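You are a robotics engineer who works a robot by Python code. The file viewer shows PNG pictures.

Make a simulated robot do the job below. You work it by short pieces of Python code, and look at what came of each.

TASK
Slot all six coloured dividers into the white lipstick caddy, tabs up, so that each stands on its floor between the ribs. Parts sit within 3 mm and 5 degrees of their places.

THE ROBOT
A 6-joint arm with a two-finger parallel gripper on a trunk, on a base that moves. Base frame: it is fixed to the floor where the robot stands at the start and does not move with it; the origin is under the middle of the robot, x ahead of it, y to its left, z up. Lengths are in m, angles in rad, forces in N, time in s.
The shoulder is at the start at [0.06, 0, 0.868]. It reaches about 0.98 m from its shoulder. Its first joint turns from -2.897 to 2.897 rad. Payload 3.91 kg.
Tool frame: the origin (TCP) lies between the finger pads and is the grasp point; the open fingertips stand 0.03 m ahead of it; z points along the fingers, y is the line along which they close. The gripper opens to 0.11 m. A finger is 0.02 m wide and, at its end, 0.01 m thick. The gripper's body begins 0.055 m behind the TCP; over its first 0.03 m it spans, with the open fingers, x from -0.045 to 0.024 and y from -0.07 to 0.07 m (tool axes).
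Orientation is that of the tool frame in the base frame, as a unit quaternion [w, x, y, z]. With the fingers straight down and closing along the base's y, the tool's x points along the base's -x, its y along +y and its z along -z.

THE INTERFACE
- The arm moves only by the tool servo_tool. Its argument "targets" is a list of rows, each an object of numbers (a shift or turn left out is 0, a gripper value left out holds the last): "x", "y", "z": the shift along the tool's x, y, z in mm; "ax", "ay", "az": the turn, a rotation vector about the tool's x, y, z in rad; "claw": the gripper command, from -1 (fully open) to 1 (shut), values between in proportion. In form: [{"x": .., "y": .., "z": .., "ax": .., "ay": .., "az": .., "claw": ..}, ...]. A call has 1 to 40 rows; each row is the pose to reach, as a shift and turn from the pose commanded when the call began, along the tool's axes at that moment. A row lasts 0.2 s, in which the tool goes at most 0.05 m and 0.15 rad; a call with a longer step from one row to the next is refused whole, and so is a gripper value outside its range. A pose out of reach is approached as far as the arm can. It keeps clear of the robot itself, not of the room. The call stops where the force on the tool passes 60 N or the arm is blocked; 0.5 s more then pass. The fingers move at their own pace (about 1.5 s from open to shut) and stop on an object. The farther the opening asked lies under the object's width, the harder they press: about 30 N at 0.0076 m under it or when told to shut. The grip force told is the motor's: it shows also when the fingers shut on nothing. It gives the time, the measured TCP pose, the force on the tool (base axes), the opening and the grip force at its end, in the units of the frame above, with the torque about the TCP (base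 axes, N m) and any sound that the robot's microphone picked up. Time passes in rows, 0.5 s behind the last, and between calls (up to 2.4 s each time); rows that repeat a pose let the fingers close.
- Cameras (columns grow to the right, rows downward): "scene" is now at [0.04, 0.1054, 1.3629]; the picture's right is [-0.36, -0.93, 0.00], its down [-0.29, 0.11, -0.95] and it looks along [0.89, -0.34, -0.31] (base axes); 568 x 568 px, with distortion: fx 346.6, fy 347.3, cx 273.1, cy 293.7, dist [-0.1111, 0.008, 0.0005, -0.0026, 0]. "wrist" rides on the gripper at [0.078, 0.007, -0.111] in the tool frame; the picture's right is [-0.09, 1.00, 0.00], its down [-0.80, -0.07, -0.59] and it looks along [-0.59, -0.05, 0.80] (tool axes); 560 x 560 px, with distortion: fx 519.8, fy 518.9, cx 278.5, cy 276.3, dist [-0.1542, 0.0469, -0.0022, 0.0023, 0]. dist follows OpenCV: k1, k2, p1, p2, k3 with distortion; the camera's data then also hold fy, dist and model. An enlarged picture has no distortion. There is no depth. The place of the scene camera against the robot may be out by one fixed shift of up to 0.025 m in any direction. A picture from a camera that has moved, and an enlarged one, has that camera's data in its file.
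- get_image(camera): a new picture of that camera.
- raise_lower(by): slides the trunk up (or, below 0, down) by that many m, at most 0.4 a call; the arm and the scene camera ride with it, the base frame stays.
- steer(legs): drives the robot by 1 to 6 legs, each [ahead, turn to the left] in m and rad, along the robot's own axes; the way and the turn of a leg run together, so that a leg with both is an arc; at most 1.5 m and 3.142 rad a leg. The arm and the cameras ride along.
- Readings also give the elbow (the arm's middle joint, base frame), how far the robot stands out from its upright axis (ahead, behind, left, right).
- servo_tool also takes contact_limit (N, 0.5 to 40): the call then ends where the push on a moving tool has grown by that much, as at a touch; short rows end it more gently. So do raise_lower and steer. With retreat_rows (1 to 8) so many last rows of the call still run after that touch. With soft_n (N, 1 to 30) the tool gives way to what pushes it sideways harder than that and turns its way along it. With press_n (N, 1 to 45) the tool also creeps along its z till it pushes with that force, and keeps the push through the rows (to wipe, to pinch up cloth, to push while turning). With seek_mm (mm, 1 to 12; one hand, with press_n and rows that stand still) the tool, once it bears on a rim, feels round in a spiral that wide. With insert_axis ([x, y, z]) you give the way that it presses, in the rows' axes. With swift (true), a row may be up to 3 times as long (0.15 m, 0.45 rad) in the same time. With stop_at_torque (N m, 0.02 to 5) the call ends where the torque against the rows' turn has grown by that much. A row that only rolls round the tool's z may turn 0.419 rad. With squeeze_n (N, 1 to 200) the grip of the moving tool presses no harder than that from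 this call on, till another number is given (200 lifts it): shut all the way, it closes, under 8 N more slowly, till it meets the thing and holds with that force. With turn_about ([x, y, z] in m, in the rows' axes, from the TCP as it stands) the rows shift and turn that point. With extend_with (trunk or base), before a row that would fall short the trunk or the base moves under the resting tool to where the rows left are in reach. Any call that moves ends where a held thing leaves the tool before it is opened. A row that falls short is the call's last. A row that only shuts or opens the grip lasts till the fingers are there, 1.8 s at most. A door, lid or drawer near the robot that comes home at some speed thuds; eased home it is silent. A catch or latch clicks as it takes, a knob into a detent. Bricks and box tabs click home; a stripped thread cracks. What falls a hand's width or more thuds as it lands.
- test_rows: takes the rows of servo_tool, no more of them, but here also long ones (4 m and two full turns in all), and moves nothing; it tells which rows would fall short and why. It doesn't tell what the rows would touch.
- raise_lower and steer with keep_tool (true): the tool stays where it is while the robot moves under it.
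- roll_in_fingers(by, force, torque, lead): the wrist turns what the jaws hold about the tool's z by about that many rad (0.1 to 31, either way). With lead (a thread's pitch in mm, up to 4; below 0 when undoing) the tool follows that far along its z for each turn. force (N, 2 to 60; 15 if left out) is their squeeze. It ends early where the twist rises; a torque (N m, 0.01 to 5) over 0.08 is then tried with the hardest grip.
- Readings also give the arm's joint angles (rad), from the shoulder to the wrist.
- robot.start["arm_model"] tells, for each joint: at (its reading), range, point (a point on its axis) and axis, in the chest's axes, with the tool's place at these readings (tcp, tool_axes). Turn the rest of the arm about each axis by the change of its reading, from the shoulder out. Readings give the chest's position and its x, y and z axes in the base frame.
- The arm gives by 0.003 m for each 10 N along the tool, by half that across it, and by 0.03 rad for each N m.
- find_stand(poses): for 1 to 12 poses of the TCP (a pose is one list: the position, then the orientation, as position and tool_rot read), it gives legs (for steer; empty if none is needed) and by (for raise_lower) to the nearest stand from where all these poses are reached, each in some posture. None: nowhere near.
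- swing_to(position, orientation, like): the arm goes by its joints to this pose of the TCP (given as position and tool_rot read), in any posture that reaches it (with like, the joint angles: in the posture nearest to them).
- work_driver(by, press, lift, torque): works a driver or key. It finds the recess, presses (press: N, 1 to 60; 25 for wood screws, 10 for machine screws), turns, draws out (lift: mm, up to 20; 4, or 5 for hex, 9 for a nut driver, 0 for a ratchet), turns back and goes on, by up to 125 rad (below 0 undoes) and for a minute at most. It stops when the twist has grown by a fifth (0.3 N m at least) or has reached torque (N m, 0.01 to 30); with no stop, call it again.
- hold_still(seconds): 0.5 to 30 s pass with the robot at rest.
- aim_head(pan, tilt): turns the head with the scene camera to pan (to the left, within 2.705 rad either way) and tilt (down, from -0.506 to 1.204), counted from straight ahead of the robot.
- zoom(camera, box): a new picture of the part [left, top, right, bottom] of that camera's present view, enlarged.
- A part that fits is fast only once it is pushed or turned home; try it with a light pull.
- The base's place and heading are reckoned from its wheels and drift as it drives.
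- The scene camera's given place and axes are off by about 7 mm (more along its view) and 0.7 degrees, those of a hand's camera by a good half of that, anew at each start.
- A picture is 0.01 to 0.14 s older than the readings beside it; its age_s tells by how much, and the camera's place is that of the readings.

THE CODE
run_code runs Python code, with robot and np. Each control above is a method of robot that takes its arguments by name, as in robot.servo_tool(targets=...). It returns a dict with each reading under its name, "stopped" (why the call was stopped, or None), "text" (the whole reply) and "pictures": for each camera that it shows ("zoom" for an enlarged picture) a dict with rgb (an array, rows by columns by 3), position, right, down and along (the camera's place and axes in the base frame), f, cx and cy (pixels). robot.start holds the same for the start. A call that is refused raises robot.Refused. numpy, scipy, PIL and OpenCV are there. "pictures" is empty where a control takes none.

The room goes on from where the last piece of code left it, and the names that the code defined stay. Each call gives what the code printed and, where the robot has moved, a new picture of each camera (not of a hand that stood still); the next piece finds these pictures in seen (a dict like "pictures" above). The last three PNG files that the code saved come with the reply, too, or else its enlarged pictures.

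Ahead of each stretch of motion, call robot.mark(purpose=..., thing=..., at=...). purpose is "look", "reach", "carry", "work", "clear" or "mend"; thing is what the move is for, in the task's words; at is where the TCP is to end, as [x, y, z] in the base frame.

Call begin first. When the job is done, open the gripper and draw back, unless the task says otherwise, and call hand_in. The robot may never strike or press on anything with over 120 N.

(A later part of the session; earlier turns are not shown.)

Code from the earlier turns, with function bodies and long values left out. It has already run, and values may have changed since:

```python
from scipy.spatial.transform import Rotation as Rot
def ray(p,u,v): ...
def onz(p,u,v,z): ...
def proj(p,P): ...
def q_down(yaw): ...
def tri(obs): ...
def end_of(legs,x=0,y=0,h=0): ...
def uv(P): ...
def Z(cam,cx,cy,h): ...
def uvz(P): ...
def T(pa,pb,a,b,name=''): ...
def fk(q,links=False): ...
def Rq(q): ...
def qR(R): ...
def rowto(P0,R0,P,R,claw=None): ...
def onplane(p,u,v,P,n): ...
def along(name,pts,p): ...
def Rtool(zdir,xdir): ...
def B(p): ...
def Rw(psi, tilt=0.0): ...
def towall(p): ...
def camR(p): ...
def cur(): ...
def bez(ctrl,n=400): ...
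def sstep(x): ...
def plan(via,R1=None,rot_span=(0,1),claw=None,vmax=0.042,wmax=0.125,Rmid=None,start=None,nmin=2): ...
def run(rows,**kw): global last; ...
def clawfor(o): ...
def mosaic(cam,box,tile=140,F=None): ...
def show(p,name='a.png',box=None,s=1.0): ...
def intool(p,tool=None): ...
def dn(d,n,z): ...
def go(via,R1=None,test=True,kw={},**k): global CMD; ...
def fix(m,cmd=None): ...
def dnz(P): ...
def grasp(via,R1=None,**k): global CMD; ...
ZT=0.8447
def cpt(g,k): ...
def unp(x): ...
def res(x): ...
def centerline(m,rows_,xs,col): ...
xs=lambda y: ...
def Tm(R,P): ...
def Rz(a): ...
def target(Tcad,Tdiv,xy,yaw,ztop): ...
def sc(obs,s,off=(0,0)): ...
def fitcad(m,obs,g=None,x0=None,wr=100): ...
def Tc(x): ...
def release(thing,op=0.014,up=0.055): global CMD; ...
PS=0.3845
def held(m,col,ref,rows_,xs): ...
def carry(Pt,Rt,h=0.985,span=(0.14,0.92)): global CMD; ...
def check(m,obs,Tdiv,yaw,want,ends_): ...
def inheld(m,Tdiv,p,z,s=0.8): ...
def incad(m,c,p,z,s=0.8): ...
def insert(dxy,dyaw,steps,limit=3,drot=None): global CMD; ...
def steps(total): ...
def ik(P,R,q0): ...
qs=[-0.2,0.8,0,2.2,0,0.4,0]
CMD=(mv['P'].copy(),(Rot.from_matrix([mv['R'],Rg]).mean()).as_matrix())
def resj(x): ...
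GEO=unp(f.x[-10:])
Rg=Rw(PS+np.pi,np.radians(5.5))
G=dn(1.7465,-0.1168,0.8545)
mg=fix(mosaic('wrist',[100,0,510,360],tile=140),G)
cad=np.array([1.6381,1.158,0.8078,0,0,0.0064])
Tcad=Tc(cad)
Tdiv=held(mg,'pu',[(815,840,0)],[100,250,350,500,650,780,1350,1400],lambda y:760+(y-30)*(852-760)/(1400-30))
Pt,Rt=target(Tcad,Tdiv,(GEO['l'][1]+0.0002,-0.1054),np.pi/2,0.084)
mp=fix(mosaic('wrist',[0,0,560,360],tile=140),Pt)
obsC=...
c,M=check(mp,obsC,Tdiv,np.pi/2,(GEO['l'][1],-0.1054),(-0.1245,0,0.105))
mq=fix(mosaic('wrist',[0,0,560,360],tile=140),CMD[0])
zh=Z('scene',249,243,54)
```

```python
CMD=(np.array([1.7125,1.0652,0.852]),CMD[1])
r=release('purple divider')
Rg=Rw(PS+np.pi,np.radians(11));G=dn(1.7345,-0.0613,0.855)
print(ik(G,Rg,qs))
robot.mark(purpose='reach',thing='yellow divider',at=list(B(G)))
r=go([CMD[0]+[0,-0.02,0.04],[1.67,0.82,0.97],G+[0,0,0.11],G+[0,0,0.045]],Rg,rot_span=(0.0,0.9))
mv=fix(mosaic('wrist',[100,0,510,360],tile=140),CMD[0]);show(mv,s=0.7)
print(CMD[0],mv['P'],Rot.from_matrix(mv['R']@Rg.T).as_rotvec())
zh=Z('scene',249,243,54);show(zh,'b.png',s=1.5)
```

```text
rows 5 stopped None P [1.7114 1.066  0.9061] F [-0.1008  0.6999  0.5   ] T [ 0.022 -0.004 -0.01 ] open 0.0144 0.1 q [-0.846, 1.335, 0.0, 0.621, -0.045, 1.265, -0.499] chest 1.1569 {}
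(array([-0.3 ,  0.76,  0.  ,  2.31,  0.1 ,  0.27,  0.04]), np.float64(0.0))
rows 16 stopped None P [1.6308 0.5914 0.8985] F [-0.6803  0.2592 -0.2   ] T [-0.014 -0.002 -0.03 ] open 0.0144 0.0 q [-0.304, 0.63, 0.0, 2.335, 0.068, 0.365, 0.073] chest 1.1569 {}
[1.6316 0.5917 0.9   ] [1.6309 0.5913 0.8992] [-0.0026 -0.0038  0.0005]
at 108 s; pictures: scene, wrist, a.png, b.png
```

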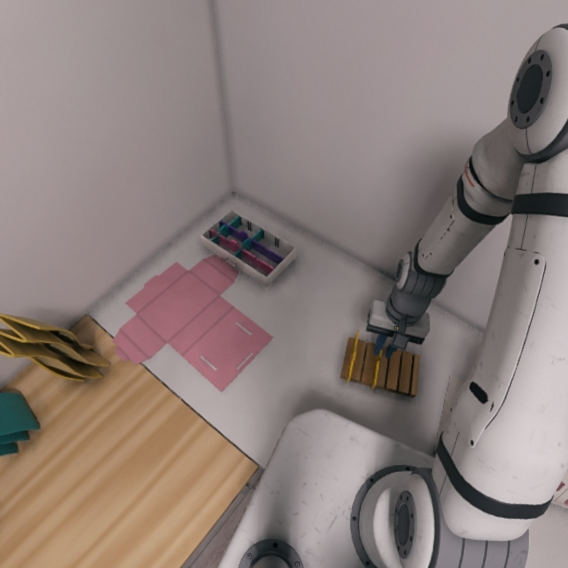

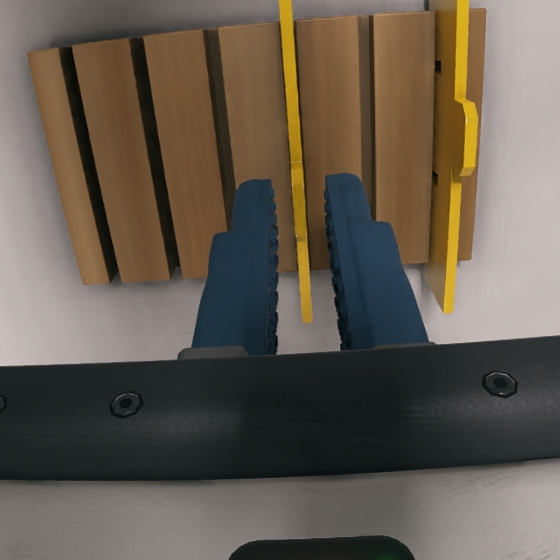

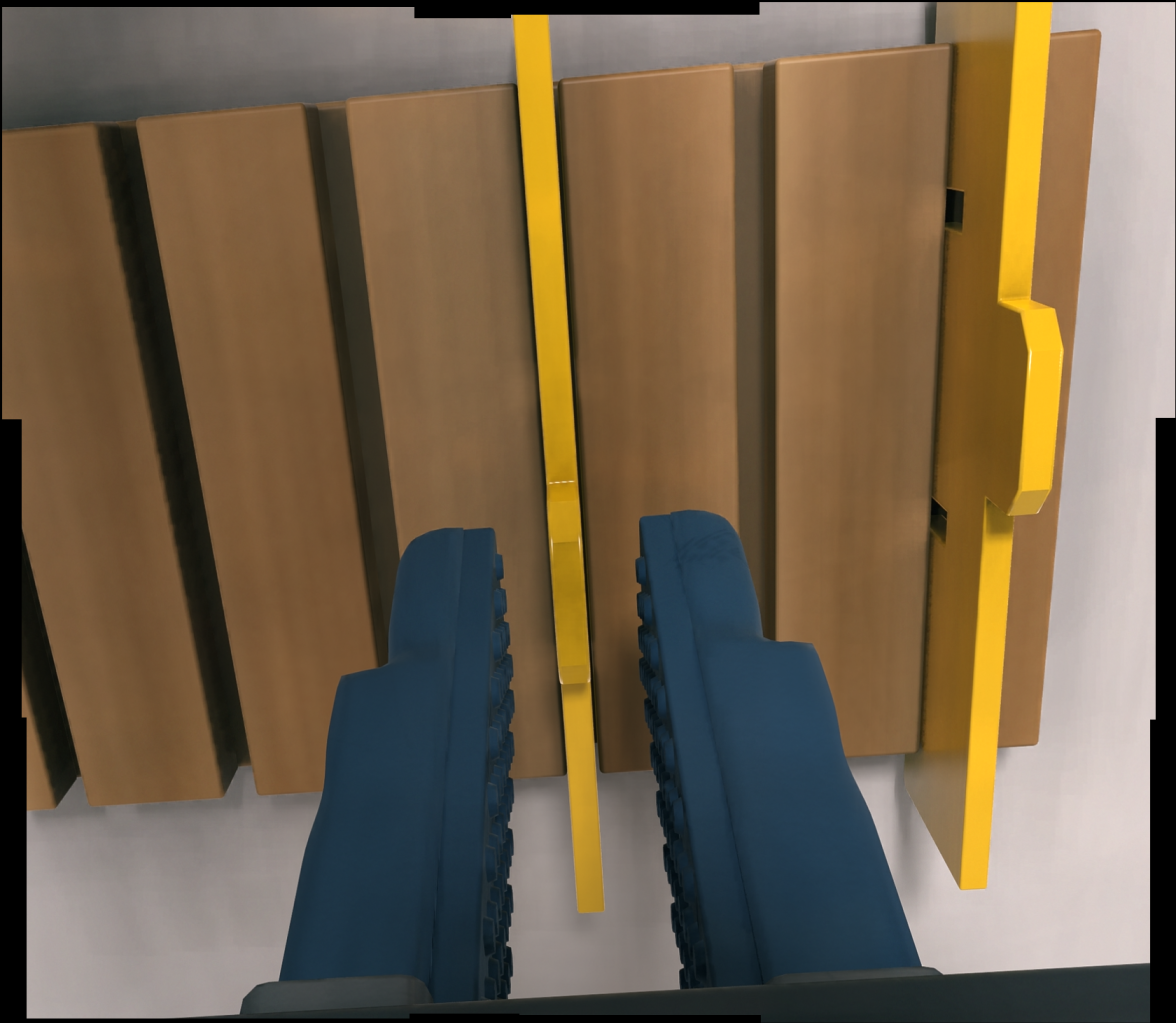

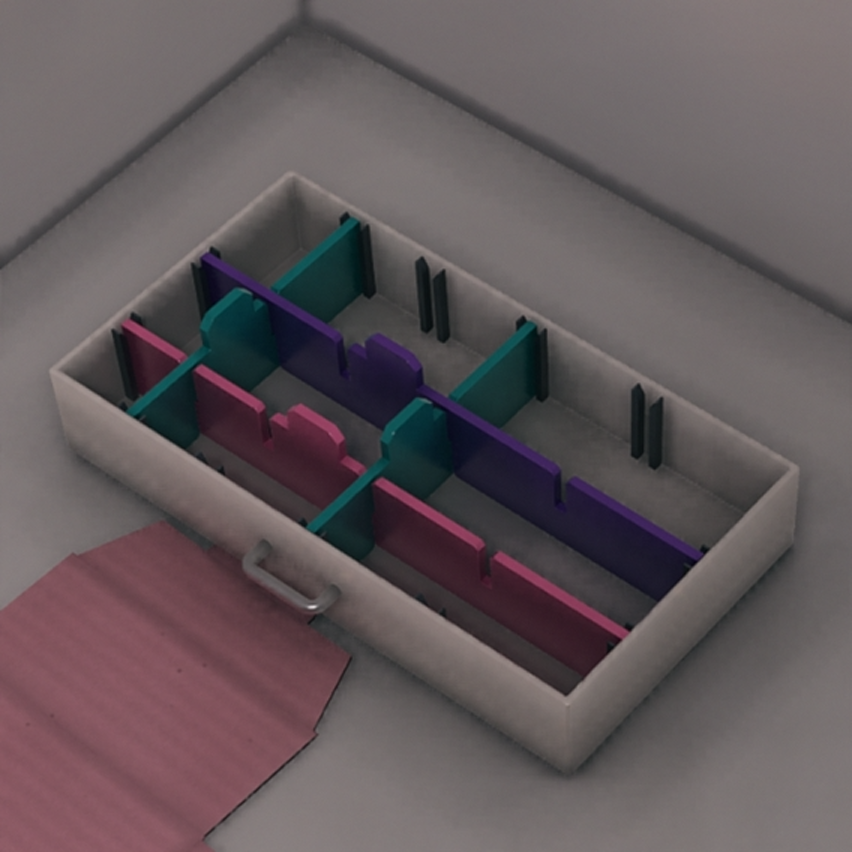

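```python
X=np.array([dnz(onz(mv,p[0]/.7,p[1]/.7,ZT)) for p in [(531,20),(561,482),(591,912)]]);print(X)
r=grasp([G],vmax=0.02)
mg=fix(mosaic('wrist',[100,0,510,360],tile=140),G);show(mg)
print(G,mg['P'],Rot.from_matrix(mg['R']@Rg.T).as_rotvec())
```

```text
[[ 1.6677 -0.0615  0.8447]
 [ 1.72   -0.0618  0.8447]
 [ 1.7844 -0.0619  0.8447]]
rows 7 stopped None P [1.6328 0.5922 0.8546] F [-0.9401  0.0789 -0.4   ] T [-0.04  0.03 -0.03] open 0.0038 30.1 q [-0.3, 0.759, 0.0, 2.304, 0.087, 0.265, 0.049] chest 1.1569 {'mean force': [-0.23, -0.06, -0.12]}
[1.6316 0.5917 0.855 ] [1.6322 0.5918 0.8549] [-0.0006 -0.0052  0.0008]
at 109 s; pictures: scene, wrist, a.png
```

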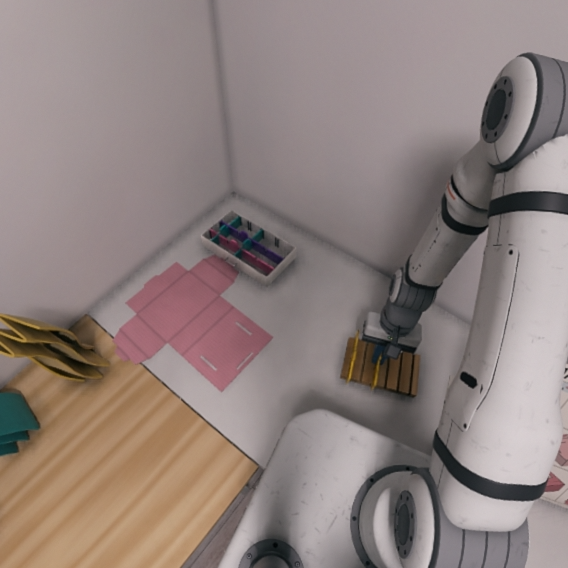

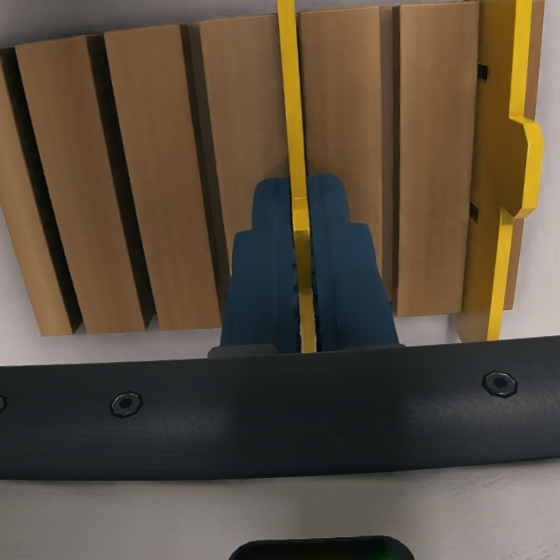

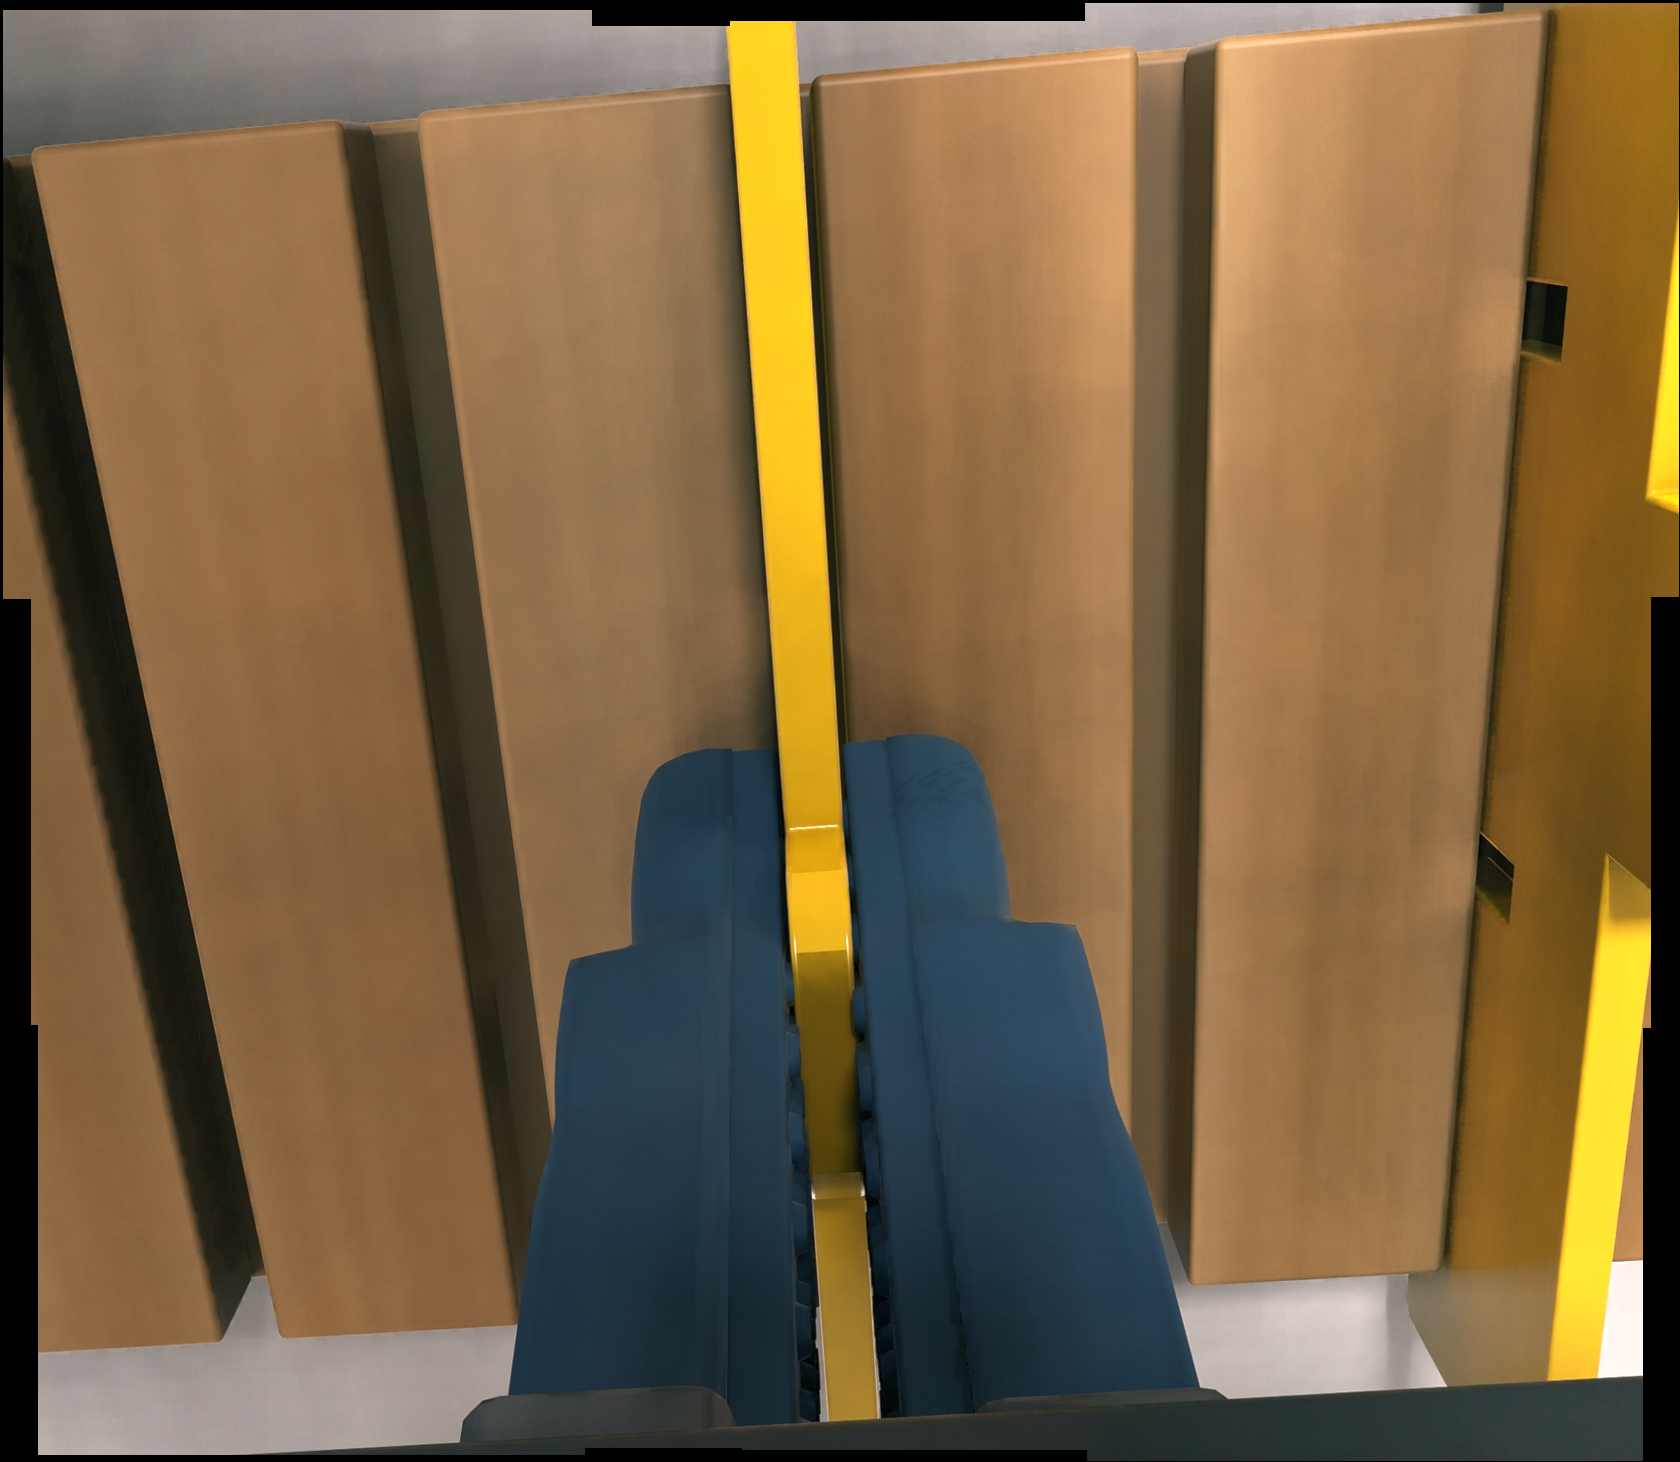

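```python
Tdiv=held(mg,'ye',[(813,827,0)],[250,350,500,650,780,1350,1400],lambda y:760+(y-30)*(852-760)/(1400-30))
Tcad=Tc(np.array([1.6388,1.1583,0.8078,0,0,0.0064]))
Pt,Rt=target(Tcad,Tdiv,(0.0645,-GEO['s'][1]-0.0002),np.pi,0.084)
print(Pt,Rot.from_matrix(Rt@Rw(cad[5],np.radians(11)).T).as_rotvec())
robot.mark(purpose='carry',thing='yellow divider',at=list(B(Pt-[0,0,0.049])))
r=carry(Pt,Rt,h=0.985,span=(0.1,0.9))
mp=fix(mosaic('wrist',[0,0,560,360],tile=140),Pt);show(mp,s=0.8)
```

```text
widths [71. 70. 65. 65. 58. 50. 49.] res [-0.03 -0.02  0.08 -0.01 -0.01 -0.01  0.  ] slope -0.00325060569415491 d 1.7206534084291674
[[-0.9825 -0.0048  0.1863  0.0123]
 [-0.0053  1.     -0.0025  0.0001]
 [-0.1863 -0.0035 -0.9825  0.0127]]
[1.6893 1.0889 0.902 ] [0.0025 0.0046 0.0053]
rows 31 stopped None P [1.688  1.0887 0.8989] F [-0.1412  0.9798  0.    ] T [-0.026 -0.018 -0.03 ] open 0.0033 30.2 q [-0.923, 1.237, 0.0, 0.855, -0.209, 0.972, -1.894] chest 1.1569 {}
at 116 s; pictures: scene, wrist, a.png
```

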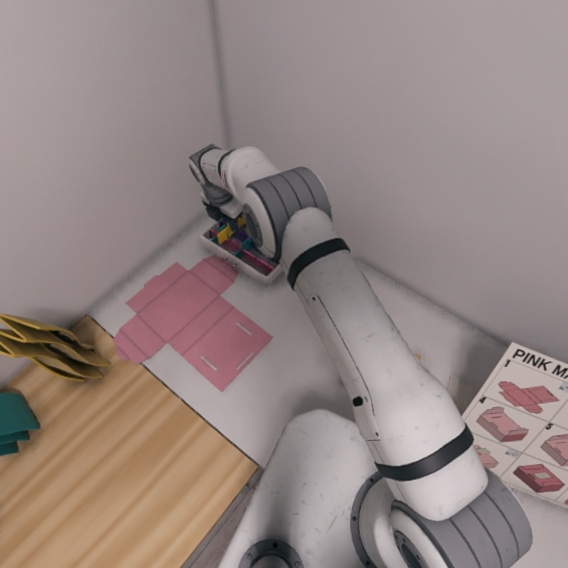

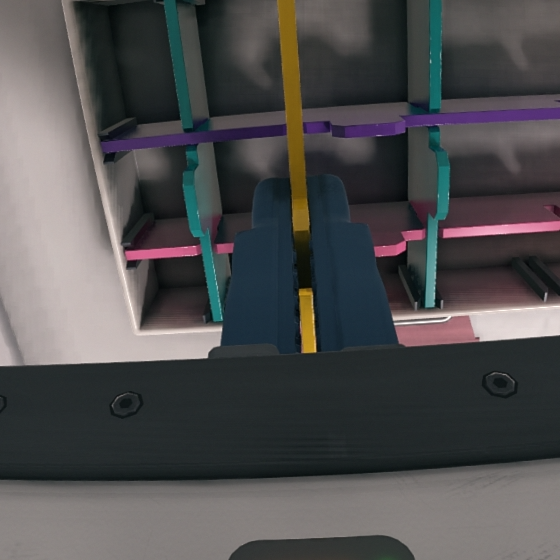

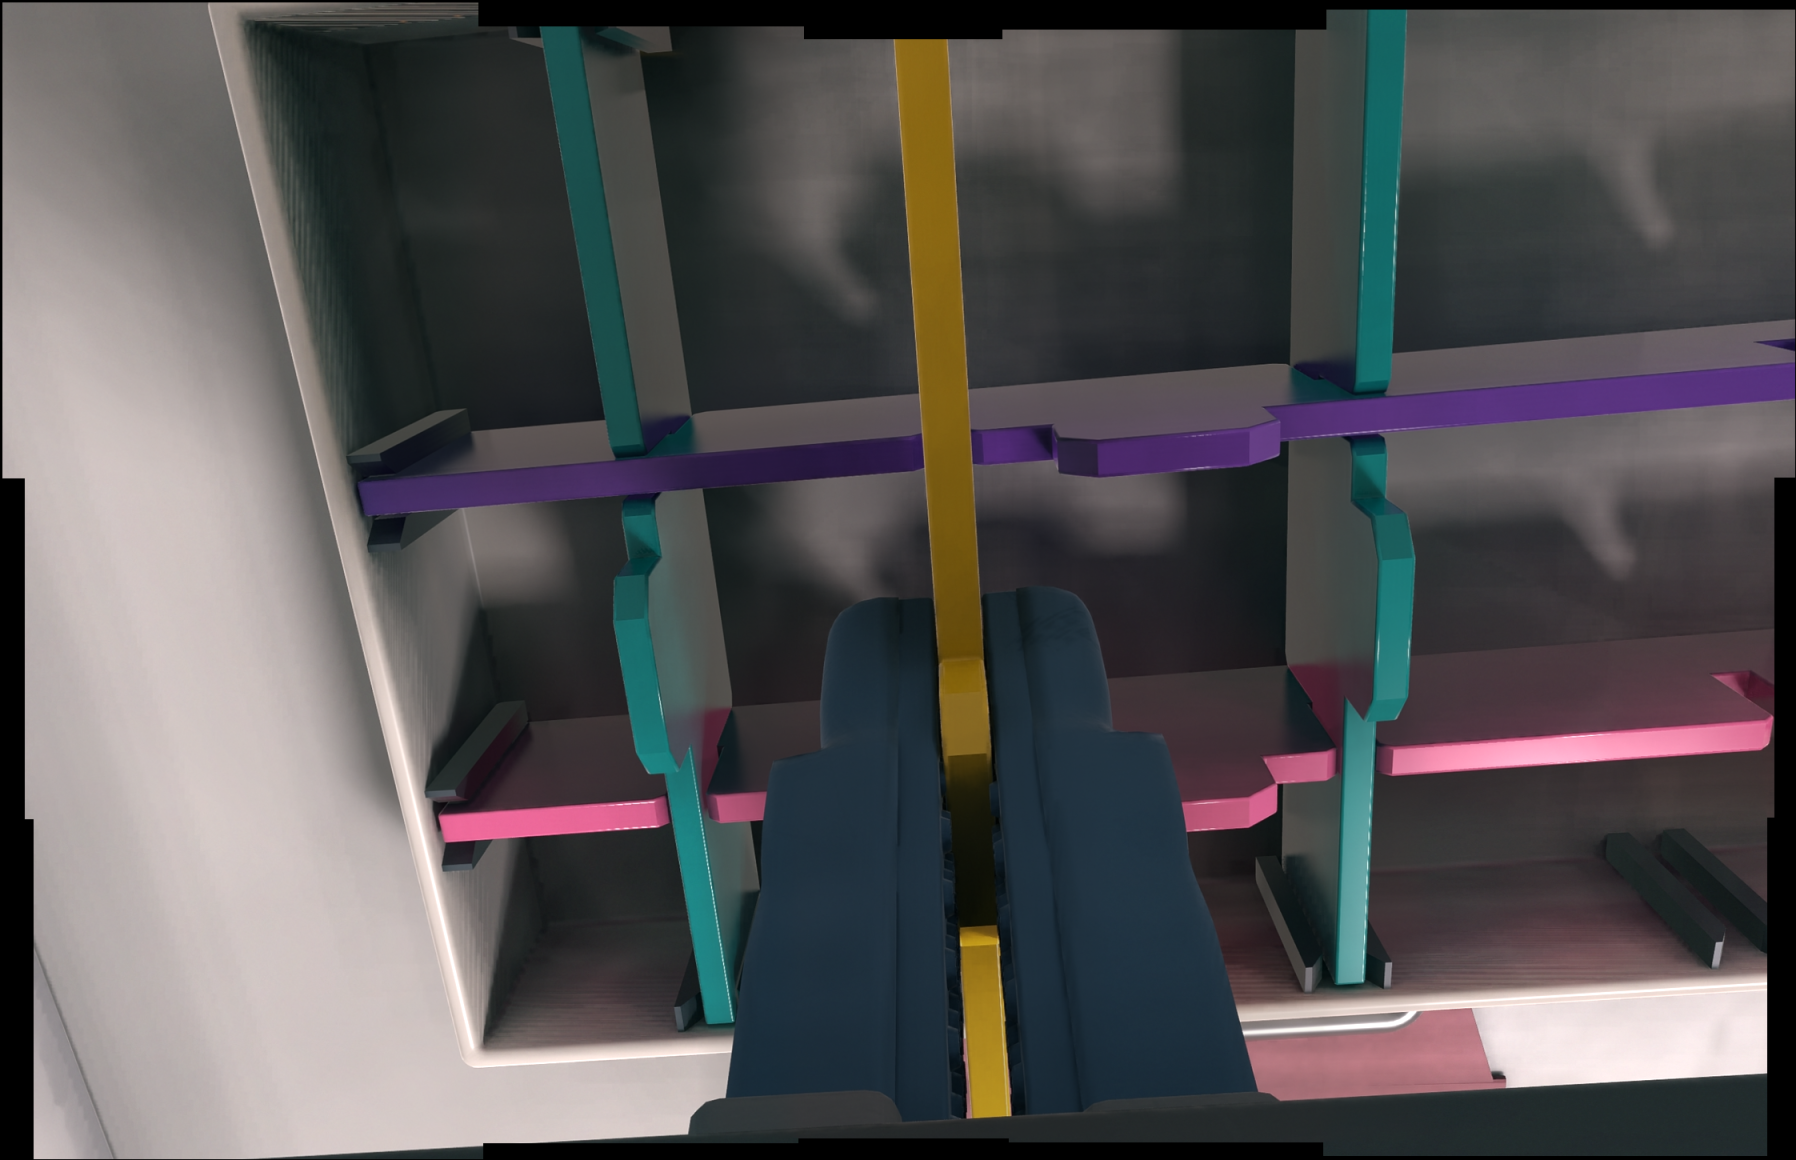

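```python
obsD=sc([(('L',1,1,'tw'),(348,457)),(('L',1,1,'ti'),(382,454)),(('L',1,1,'bo'),(466,408)),(('L',1,1,'bi'),(470,432)),(('L',1,-1,'tw'),(369,553)),(('L',1,-1,'ti'),(402,550)),(('L',0,1,'tw'),(426,791)),(('L',0,1,'ti'),(456,789)),(('L',0,1,'bo'),(525,701)),(('L',0,-1,'tw'),(443,871)),(('L',0,-1,'ti'),(473,869)),(('F',0,1,'tw'),(678,1031)),(('F',0,1,'ti'),(675,1008)),(('F',2,1,'tw'),(1305,991)),(('F',2,1,'ti'),(1306,967)),(('F',2,-1,'tw'),(1391,987)),(('F',2,-1,'ti'),(1392,962)),(('F',2,1,'bo'),(1256,857)),(('F',2,1,'bi'),(1276,856)),(('F',3,1,'tw'),(1713,967)),(('F',3,1,'ti'),(1716,941)),(('F',3,1,'bo'),(1608,835)),(('F',3,-1,'bi'),(1663,831)),(('B',0,-1,'bo'),(671,50)),(('B',0,1,'ti'),(510,38))],0.8)
c,M=check(mp,obsD,Tdiv,np.pi,(0.0645,-GEO['s'][1]),(-0.058,0,0.064))
print(inheld(mp,Tdiv,(961,658),0),inheld(mp,Tdiv,(990,1110),0),inheld(mp,Tdiv,(921,50),0))
print('purple',[incad(mp,c,p,0.0345) for p in [(800,445),(802,478),(983,431),(1053,425),(1500,388),(1498,422)]])
print('pink',[incad(mp,c,p,0.0345) for p in [(560,805),(563,833),(1500,740),(1498,767)]])
print('teal tab base',incad(mp,c,(1368,498),0.0345),incad(mp,c,(644,556),0.0345))
print(mp['P'],Rot.from_matrix(mp['R']@Rt.T).as_rotvec())
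```

```text
cad [ 1.6387  1.1578  0.8084 -0.0034  0.0039  0.0091] rms 0.94 max 3.0
ref [ 0.0633 -0.0696  0.082 ] want [ 0.0645 -0.0695] rot err [ 0.0069 -0.0101 -0.0047]
  bottom -0.058 [ 0.1216 -0.0696  0.0486]
  bottom 0 [ 0.0637 -0.0693  0.0481]
  bottom 0.064 [-0.0003 -0.069   0.0474]
[0. 0. 0.] [ 0.0488 -0.0001  0.    ] [-0.0483  0.     -0.    ]
purple [array([ 0.0758, -0.0523,  0.0345]), array([ 0.0721, -0.0521,  0.0345]), array([ 0.0757, -0.0735,  0.0345]), array([ 0.0757, -0.0815,  0.0345]), array([ 0.0756, -0.1316,  0.0345]), array([ 0.0719, -0.1317,  0.0345])]
pink [array([ 0.0336, -0.0164,  0.0345]), array([ 0.0297, -0.0161,  0.0345]), array([ 0.0334, -0.1349,  0.0345]), array([ 0.0298, -0.135 ,  0.0345])]
teal tab base [ 0.0645 -0.1175  0.0345] [ 0.0645 -0.0323  0.0345]
[1.6884 1.089  0.9006] [ 0.0036 -0.0061 -0.0019]
at 116 s; pictures: none, as the robot has not moved
```

```python
r=insert((0.0011,-0.0001),0.0035,steps(48),drot=[-0.005,0.007,0])
mq=fix(mosaic('wrist',[0,0,560,360],tile=140),CMD[0]);show(mq,s=0.6)
```

```text
rows 20 stopped stopped in row 19: the force on the tool changed by as much as was asked; the commanded pose now lies on the row's line, as far along as the tool got P [1.6901 1.09   0.8523] F [-0.5397 -0.2206  0.9   ] T [-0.0139 -0.102   0.    ] open 0.0033 30.3 q [-0.922, 1.335, 0.0, 0.784, -0.206, 0.956, -1.904] chest 1.1569 {}
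[1.6904 1.0888 0.8523]
at 120 s; pictures: scene, wrist, a.png
```

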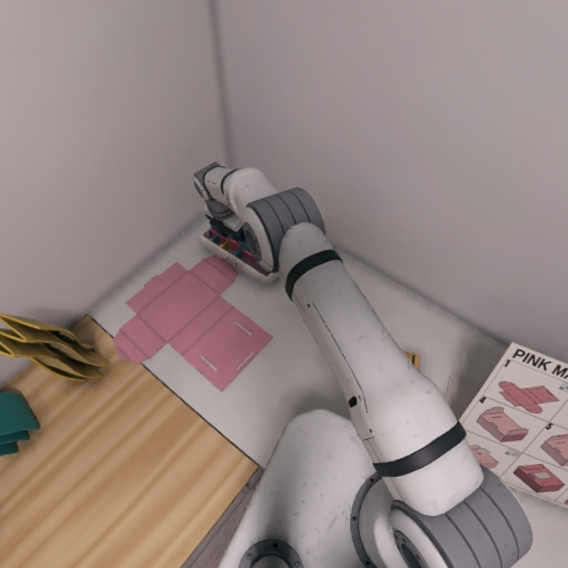

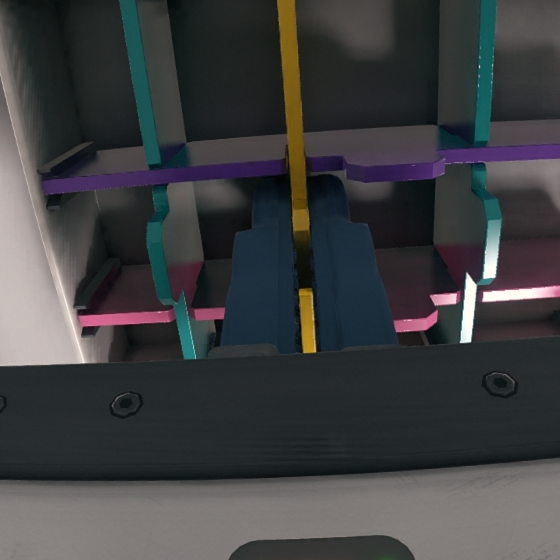

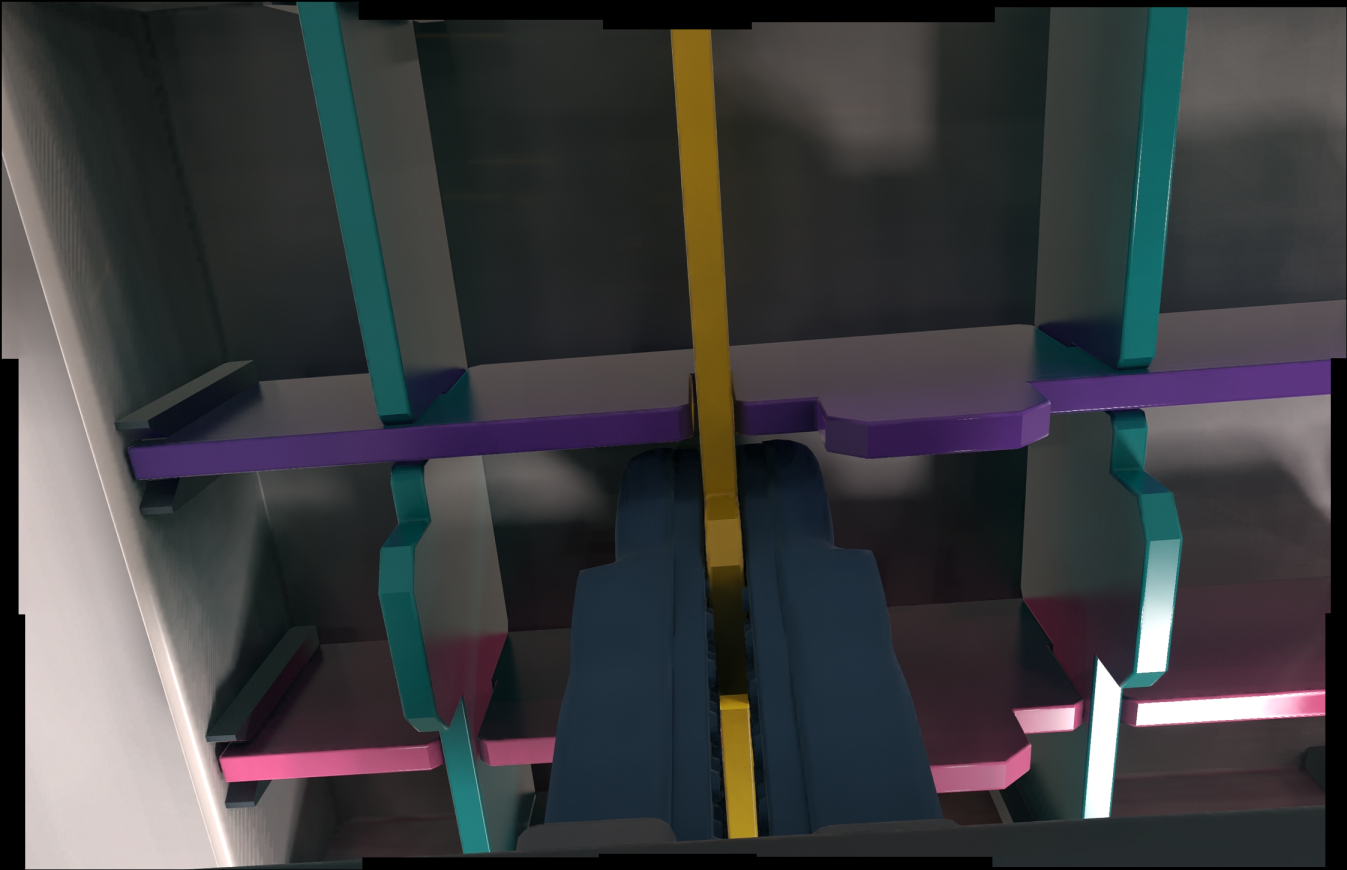

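```python
CMD=(np.array([1.690,1.089,0.8523]),CMD[1])
r=release('yellow divider')
Rg=Rw(PS+np.pi,np.radians(14));G=dn(1.7178,-0.0051,0.855)
print(ik(G,Rg,qs))
robot.mark(purpose='reach',thing='second yellow divider',at=list(B(G)))
r=go([CMD[0]+[0,-0.02,0.04],[1.63,0.85,0.97],G+[0,0,0.11],G+[0,0,0.045]],Rg,rot_span=(0.03,0.95),wmax=0.14)
mv=fix(mosaic('wrist',[100,0,510,360],tile=140),CMD[0]);show(mv,s=0.7)
print(CMD[0],mv['P'],Rot.from_matrix(mv['R']@Rg.T).as_rotvec())
zh=Z('scene',249,243,54);show(zh,'b.png',s=1.5)
```

```text
rows 5 stopped None P [1.6902 1.0879 0.907 ] F [-0.1791 -0.7402  0.3   ] T [-0.018 -0.024  0.02 ] open 0.0142 0.1 q [-0.922, 1.234, 0.0, 0.84, -0.199, 1.002, -1.915] chest 1.1569 {}
(array([-0.45,  0.77,  0.  ,  2.29,  0.21,  0.33,  0.08]), np.float64(0.0))
rows 24 stopped None P [1.5972 0.6363 0.8998] F [ 0.3203 -0.2396  0.3   ] T [-0.014 -0.002 -0.03 ] open 0.0142 0.0 q [-0.449, 0.642, 0.0, 2.311, 0.154, 0.429, 0.138] chest 1.1569 {}
[1.5951 0.6376 0.9   ] [1.5962 0.6364 0.9   ] [-0.0051 -0.0022  0.0003]
at 128 s; pictures: scene, wrist, a.png, b.png
```

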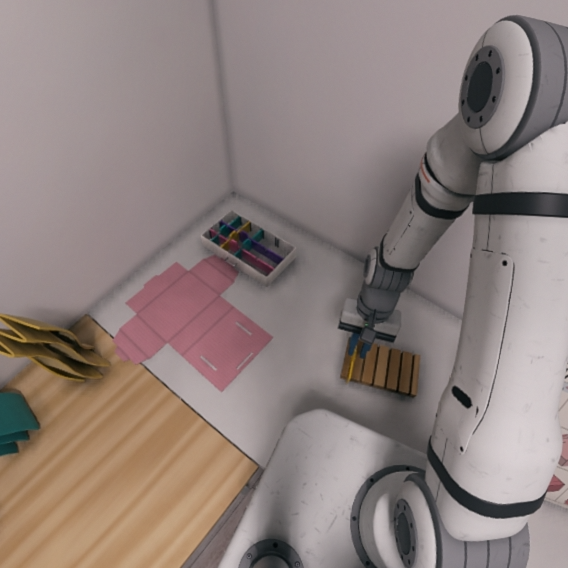

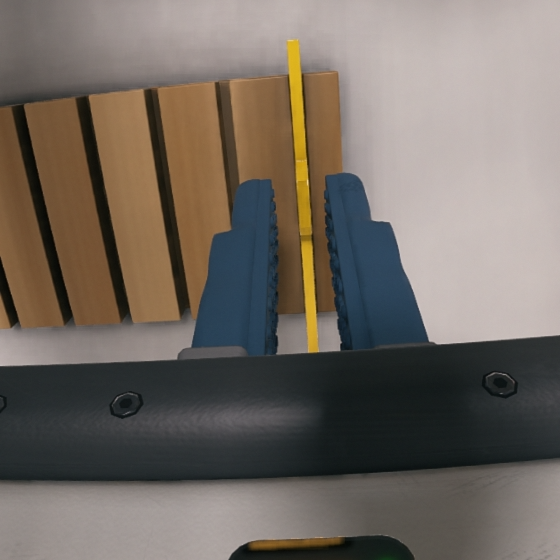

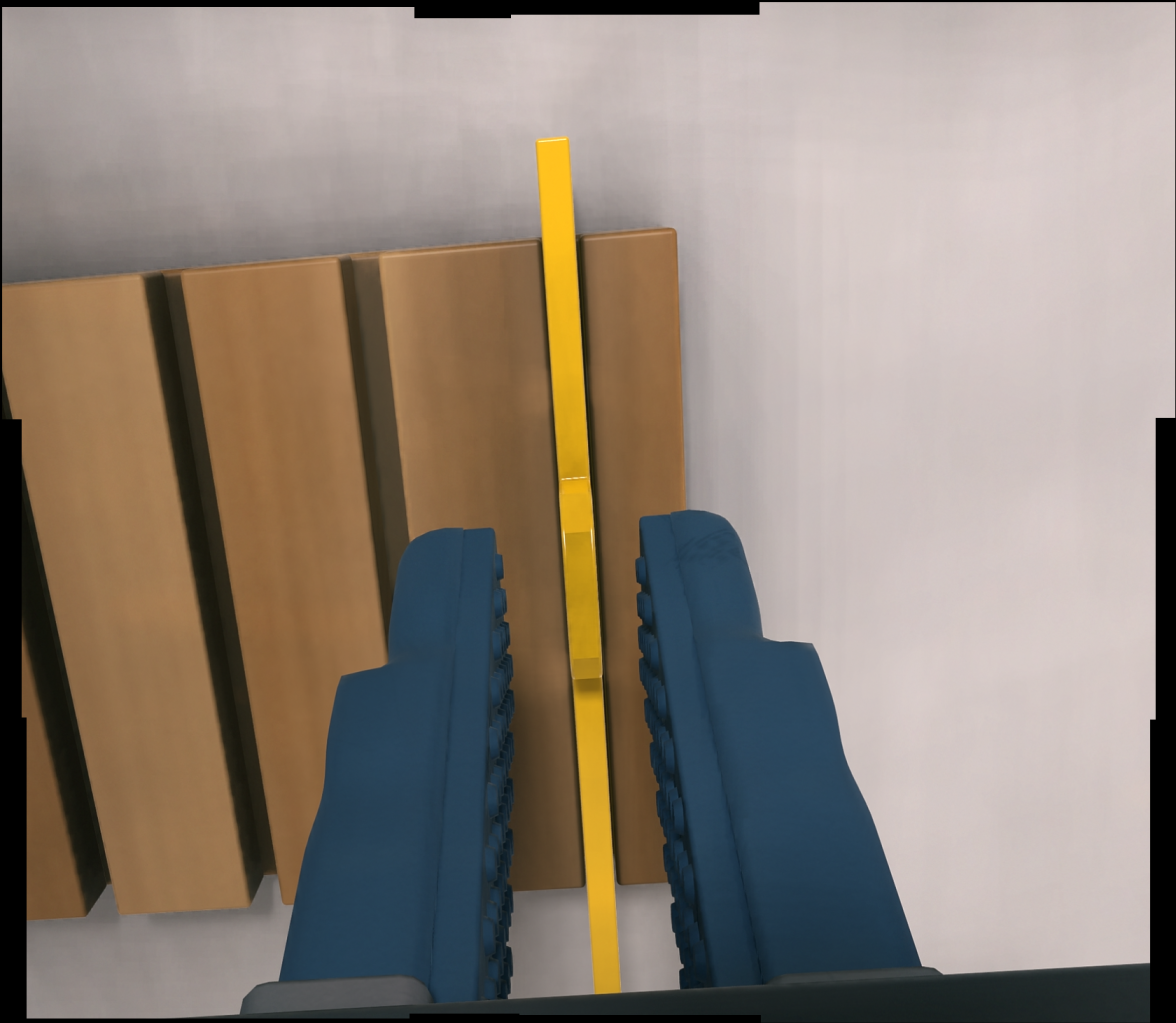

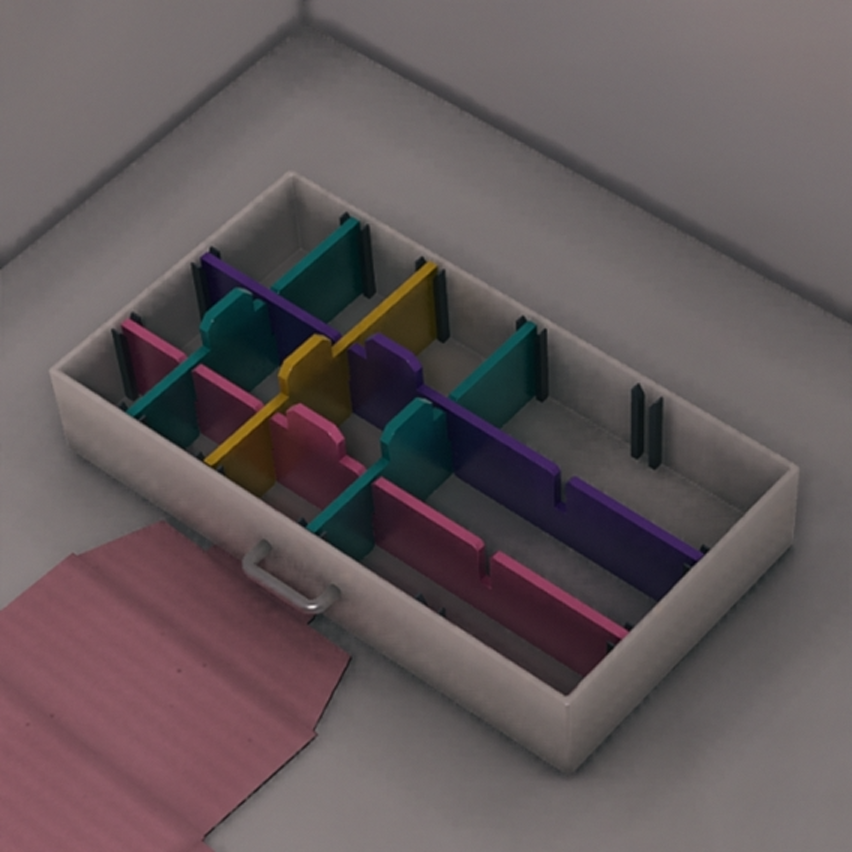

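```python
X=np.array([dnz(onz(mv,p[0]/.7,p[1]/.7,ZT)) for p in [(552,138),(574,478),(607,990)]]);print(X,dnz(mv['P']))
CMD=(mv['P'].copy(),(Rot.from_matrix([mv['R'],Rg]).mean()).as_matrix())
G=dn(X[1,0]+0.0155,X[:,1].mean(),0.855)
r=grasp([G+[0,0,0.025],G],Rg,vmax=0.02)
mg=fix(mosaic('wrist',[100,0,510,360],tile=140),G);show(mg)
print(G,mg['P'],Rot.from_matrix(mg['R']@Rg.T).as_rotvec())
```

```text
[[ 1.6615 -0.0053  0.8447]
 [ 1.7016 -0.0054  0.8447]
 [ 1.7783 -0.0056  0.8447]] [ 1.7184 -0.0066  0.9   ]
rows 7 stopped None P [1.5943 0.6382 0.8557] F [-0.3405  0.3796 -0.2   ] T [0.004 0.022 0.02 ] open 0.0033 29.8 q [-0.45, 0.77, 0.0, 2.285, 0.222, 0.332, 0.066] chest 1.1569 {'mean force': [0.1, -0.13, -0.09]}
[1.5946 0.637  0.855 ] [1.5944 0.6376 0.8548] [0.0002 0.0046 0.0009]
at 130 s; pictures: scene, wrist, a.png
```

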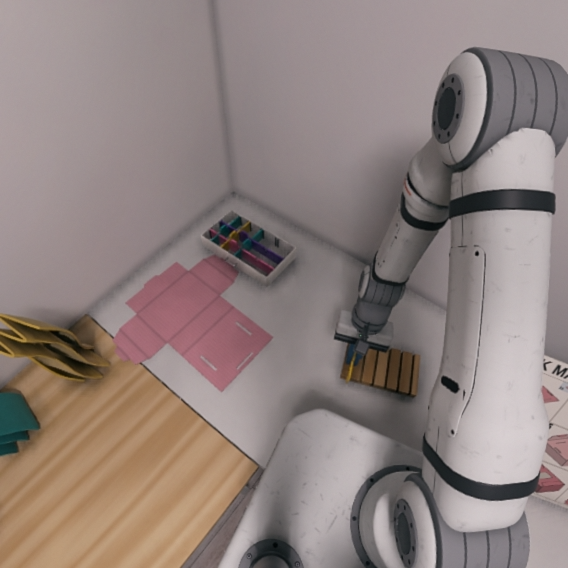

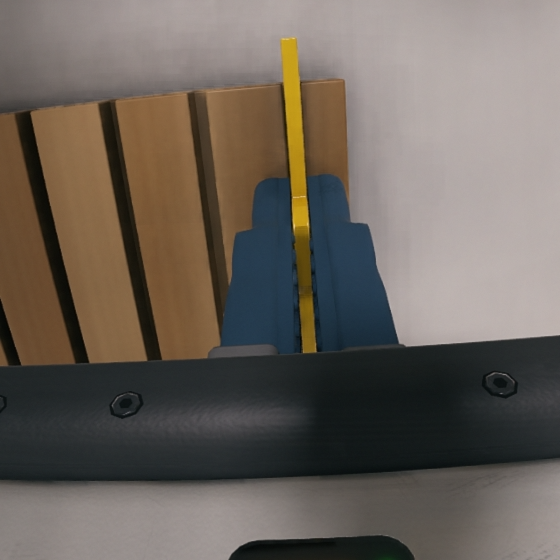

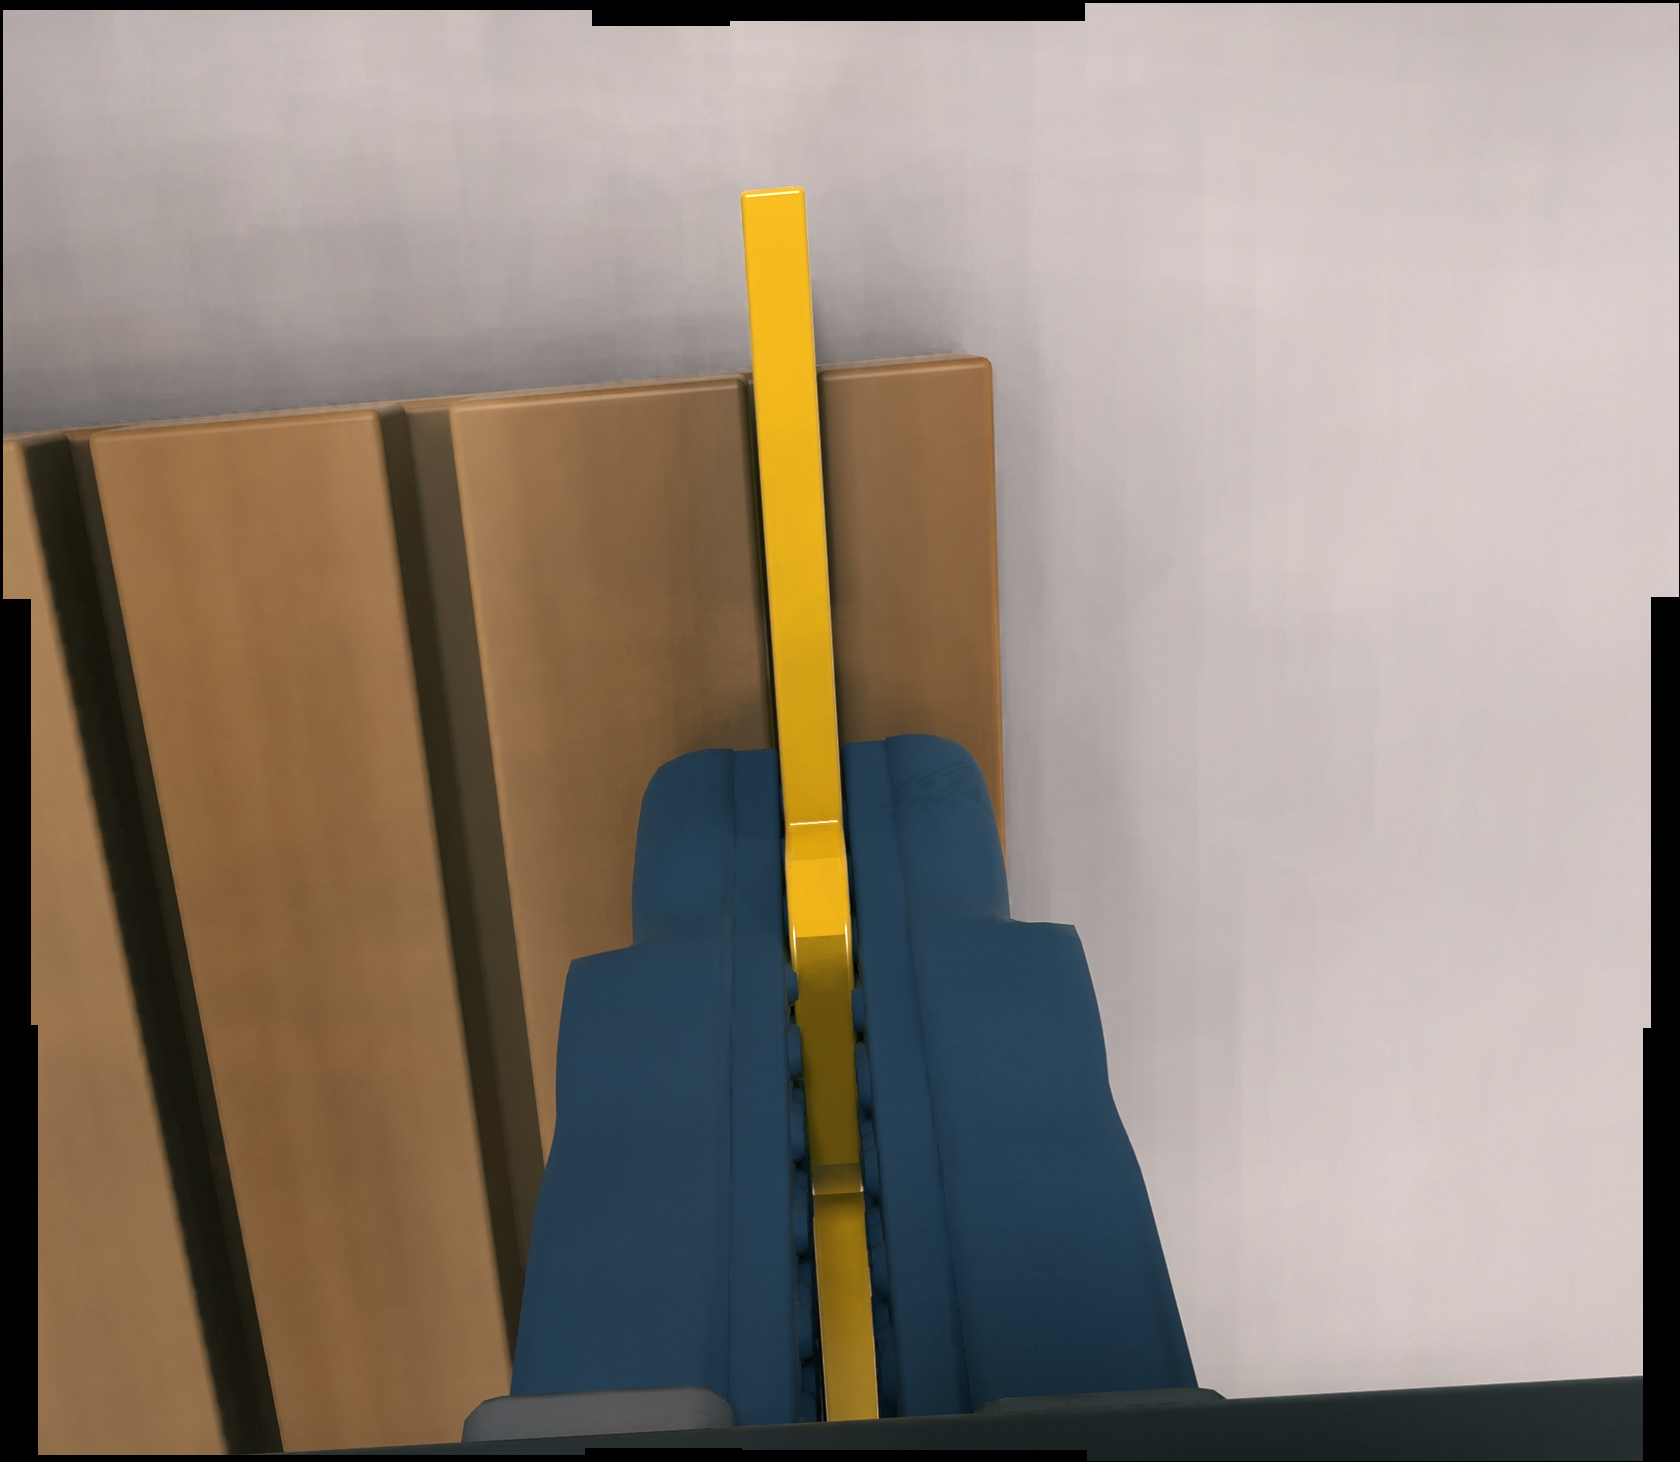

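```python
Tdiv=held(mg,'ye',[(773,188,0)],[220,300,500,650,780,1350,1400],lambda y:760+(y-30)*(852-760)/(1400-30))
Tcad=Tc(np.array([1.6374,1.1575,0.8078,0,0,0.0064]))
CMD=(mg['P'].copy(),(Rot.from_matrix([mg['R'],Rg]).mean()).as_matrix())
Pt,Rt=target(Tcad,Tdiv,(0.0005,-GEO['s'][3]-0.0002),0,0.084)
print(Pt,Rot.from_matrix(Rt@Rw(np.pi+cad[5],np.radians(14)).T).as_rotvec())
robot.mark(purpose='carry',thing='second yellow divider',at=list(B(Pt-[0,0,0.049])))
r=carry(Pt,Rt,h=0.97)
mp=fix(mosaic('wrist',[0,0,560,360],tile=140),Pt);show(mp,s=0.8)
zh=Z('scene',249,243,54);show(zh,'b.png',s=1.5)
```

```text
widths [63. 63. 64. 63. 58. 51. 50.] res [ 0.05  0.05 -0.05 -0.11  0.03  0.01  0.02] slope -0.003342211740589411 d 1.6615716002446488
[[-0.9693 -0.0058  0.246   0.0514]
 [-0.0055  1.      0.0019  0.0002]
 [-0.246   0.0005 -0.9693  0.0234]]
[1.6946 0.9877 0.9019] [0.0019 0.0042 0.0055]
rows 19 stopped None P [1.6922 0.9889 0.9051] F [-0.8393 -0.621  -1.2   ] T [ 0.002 -0.014  0.04 ] open 0.0033 30.2 q [-0.74, 1.11, 0.0, 1.124, 0.236, 1.059, 0.819] chest 1.1569 {}
at 134 s; pictures: scene, wrist, a.png, b.png
```

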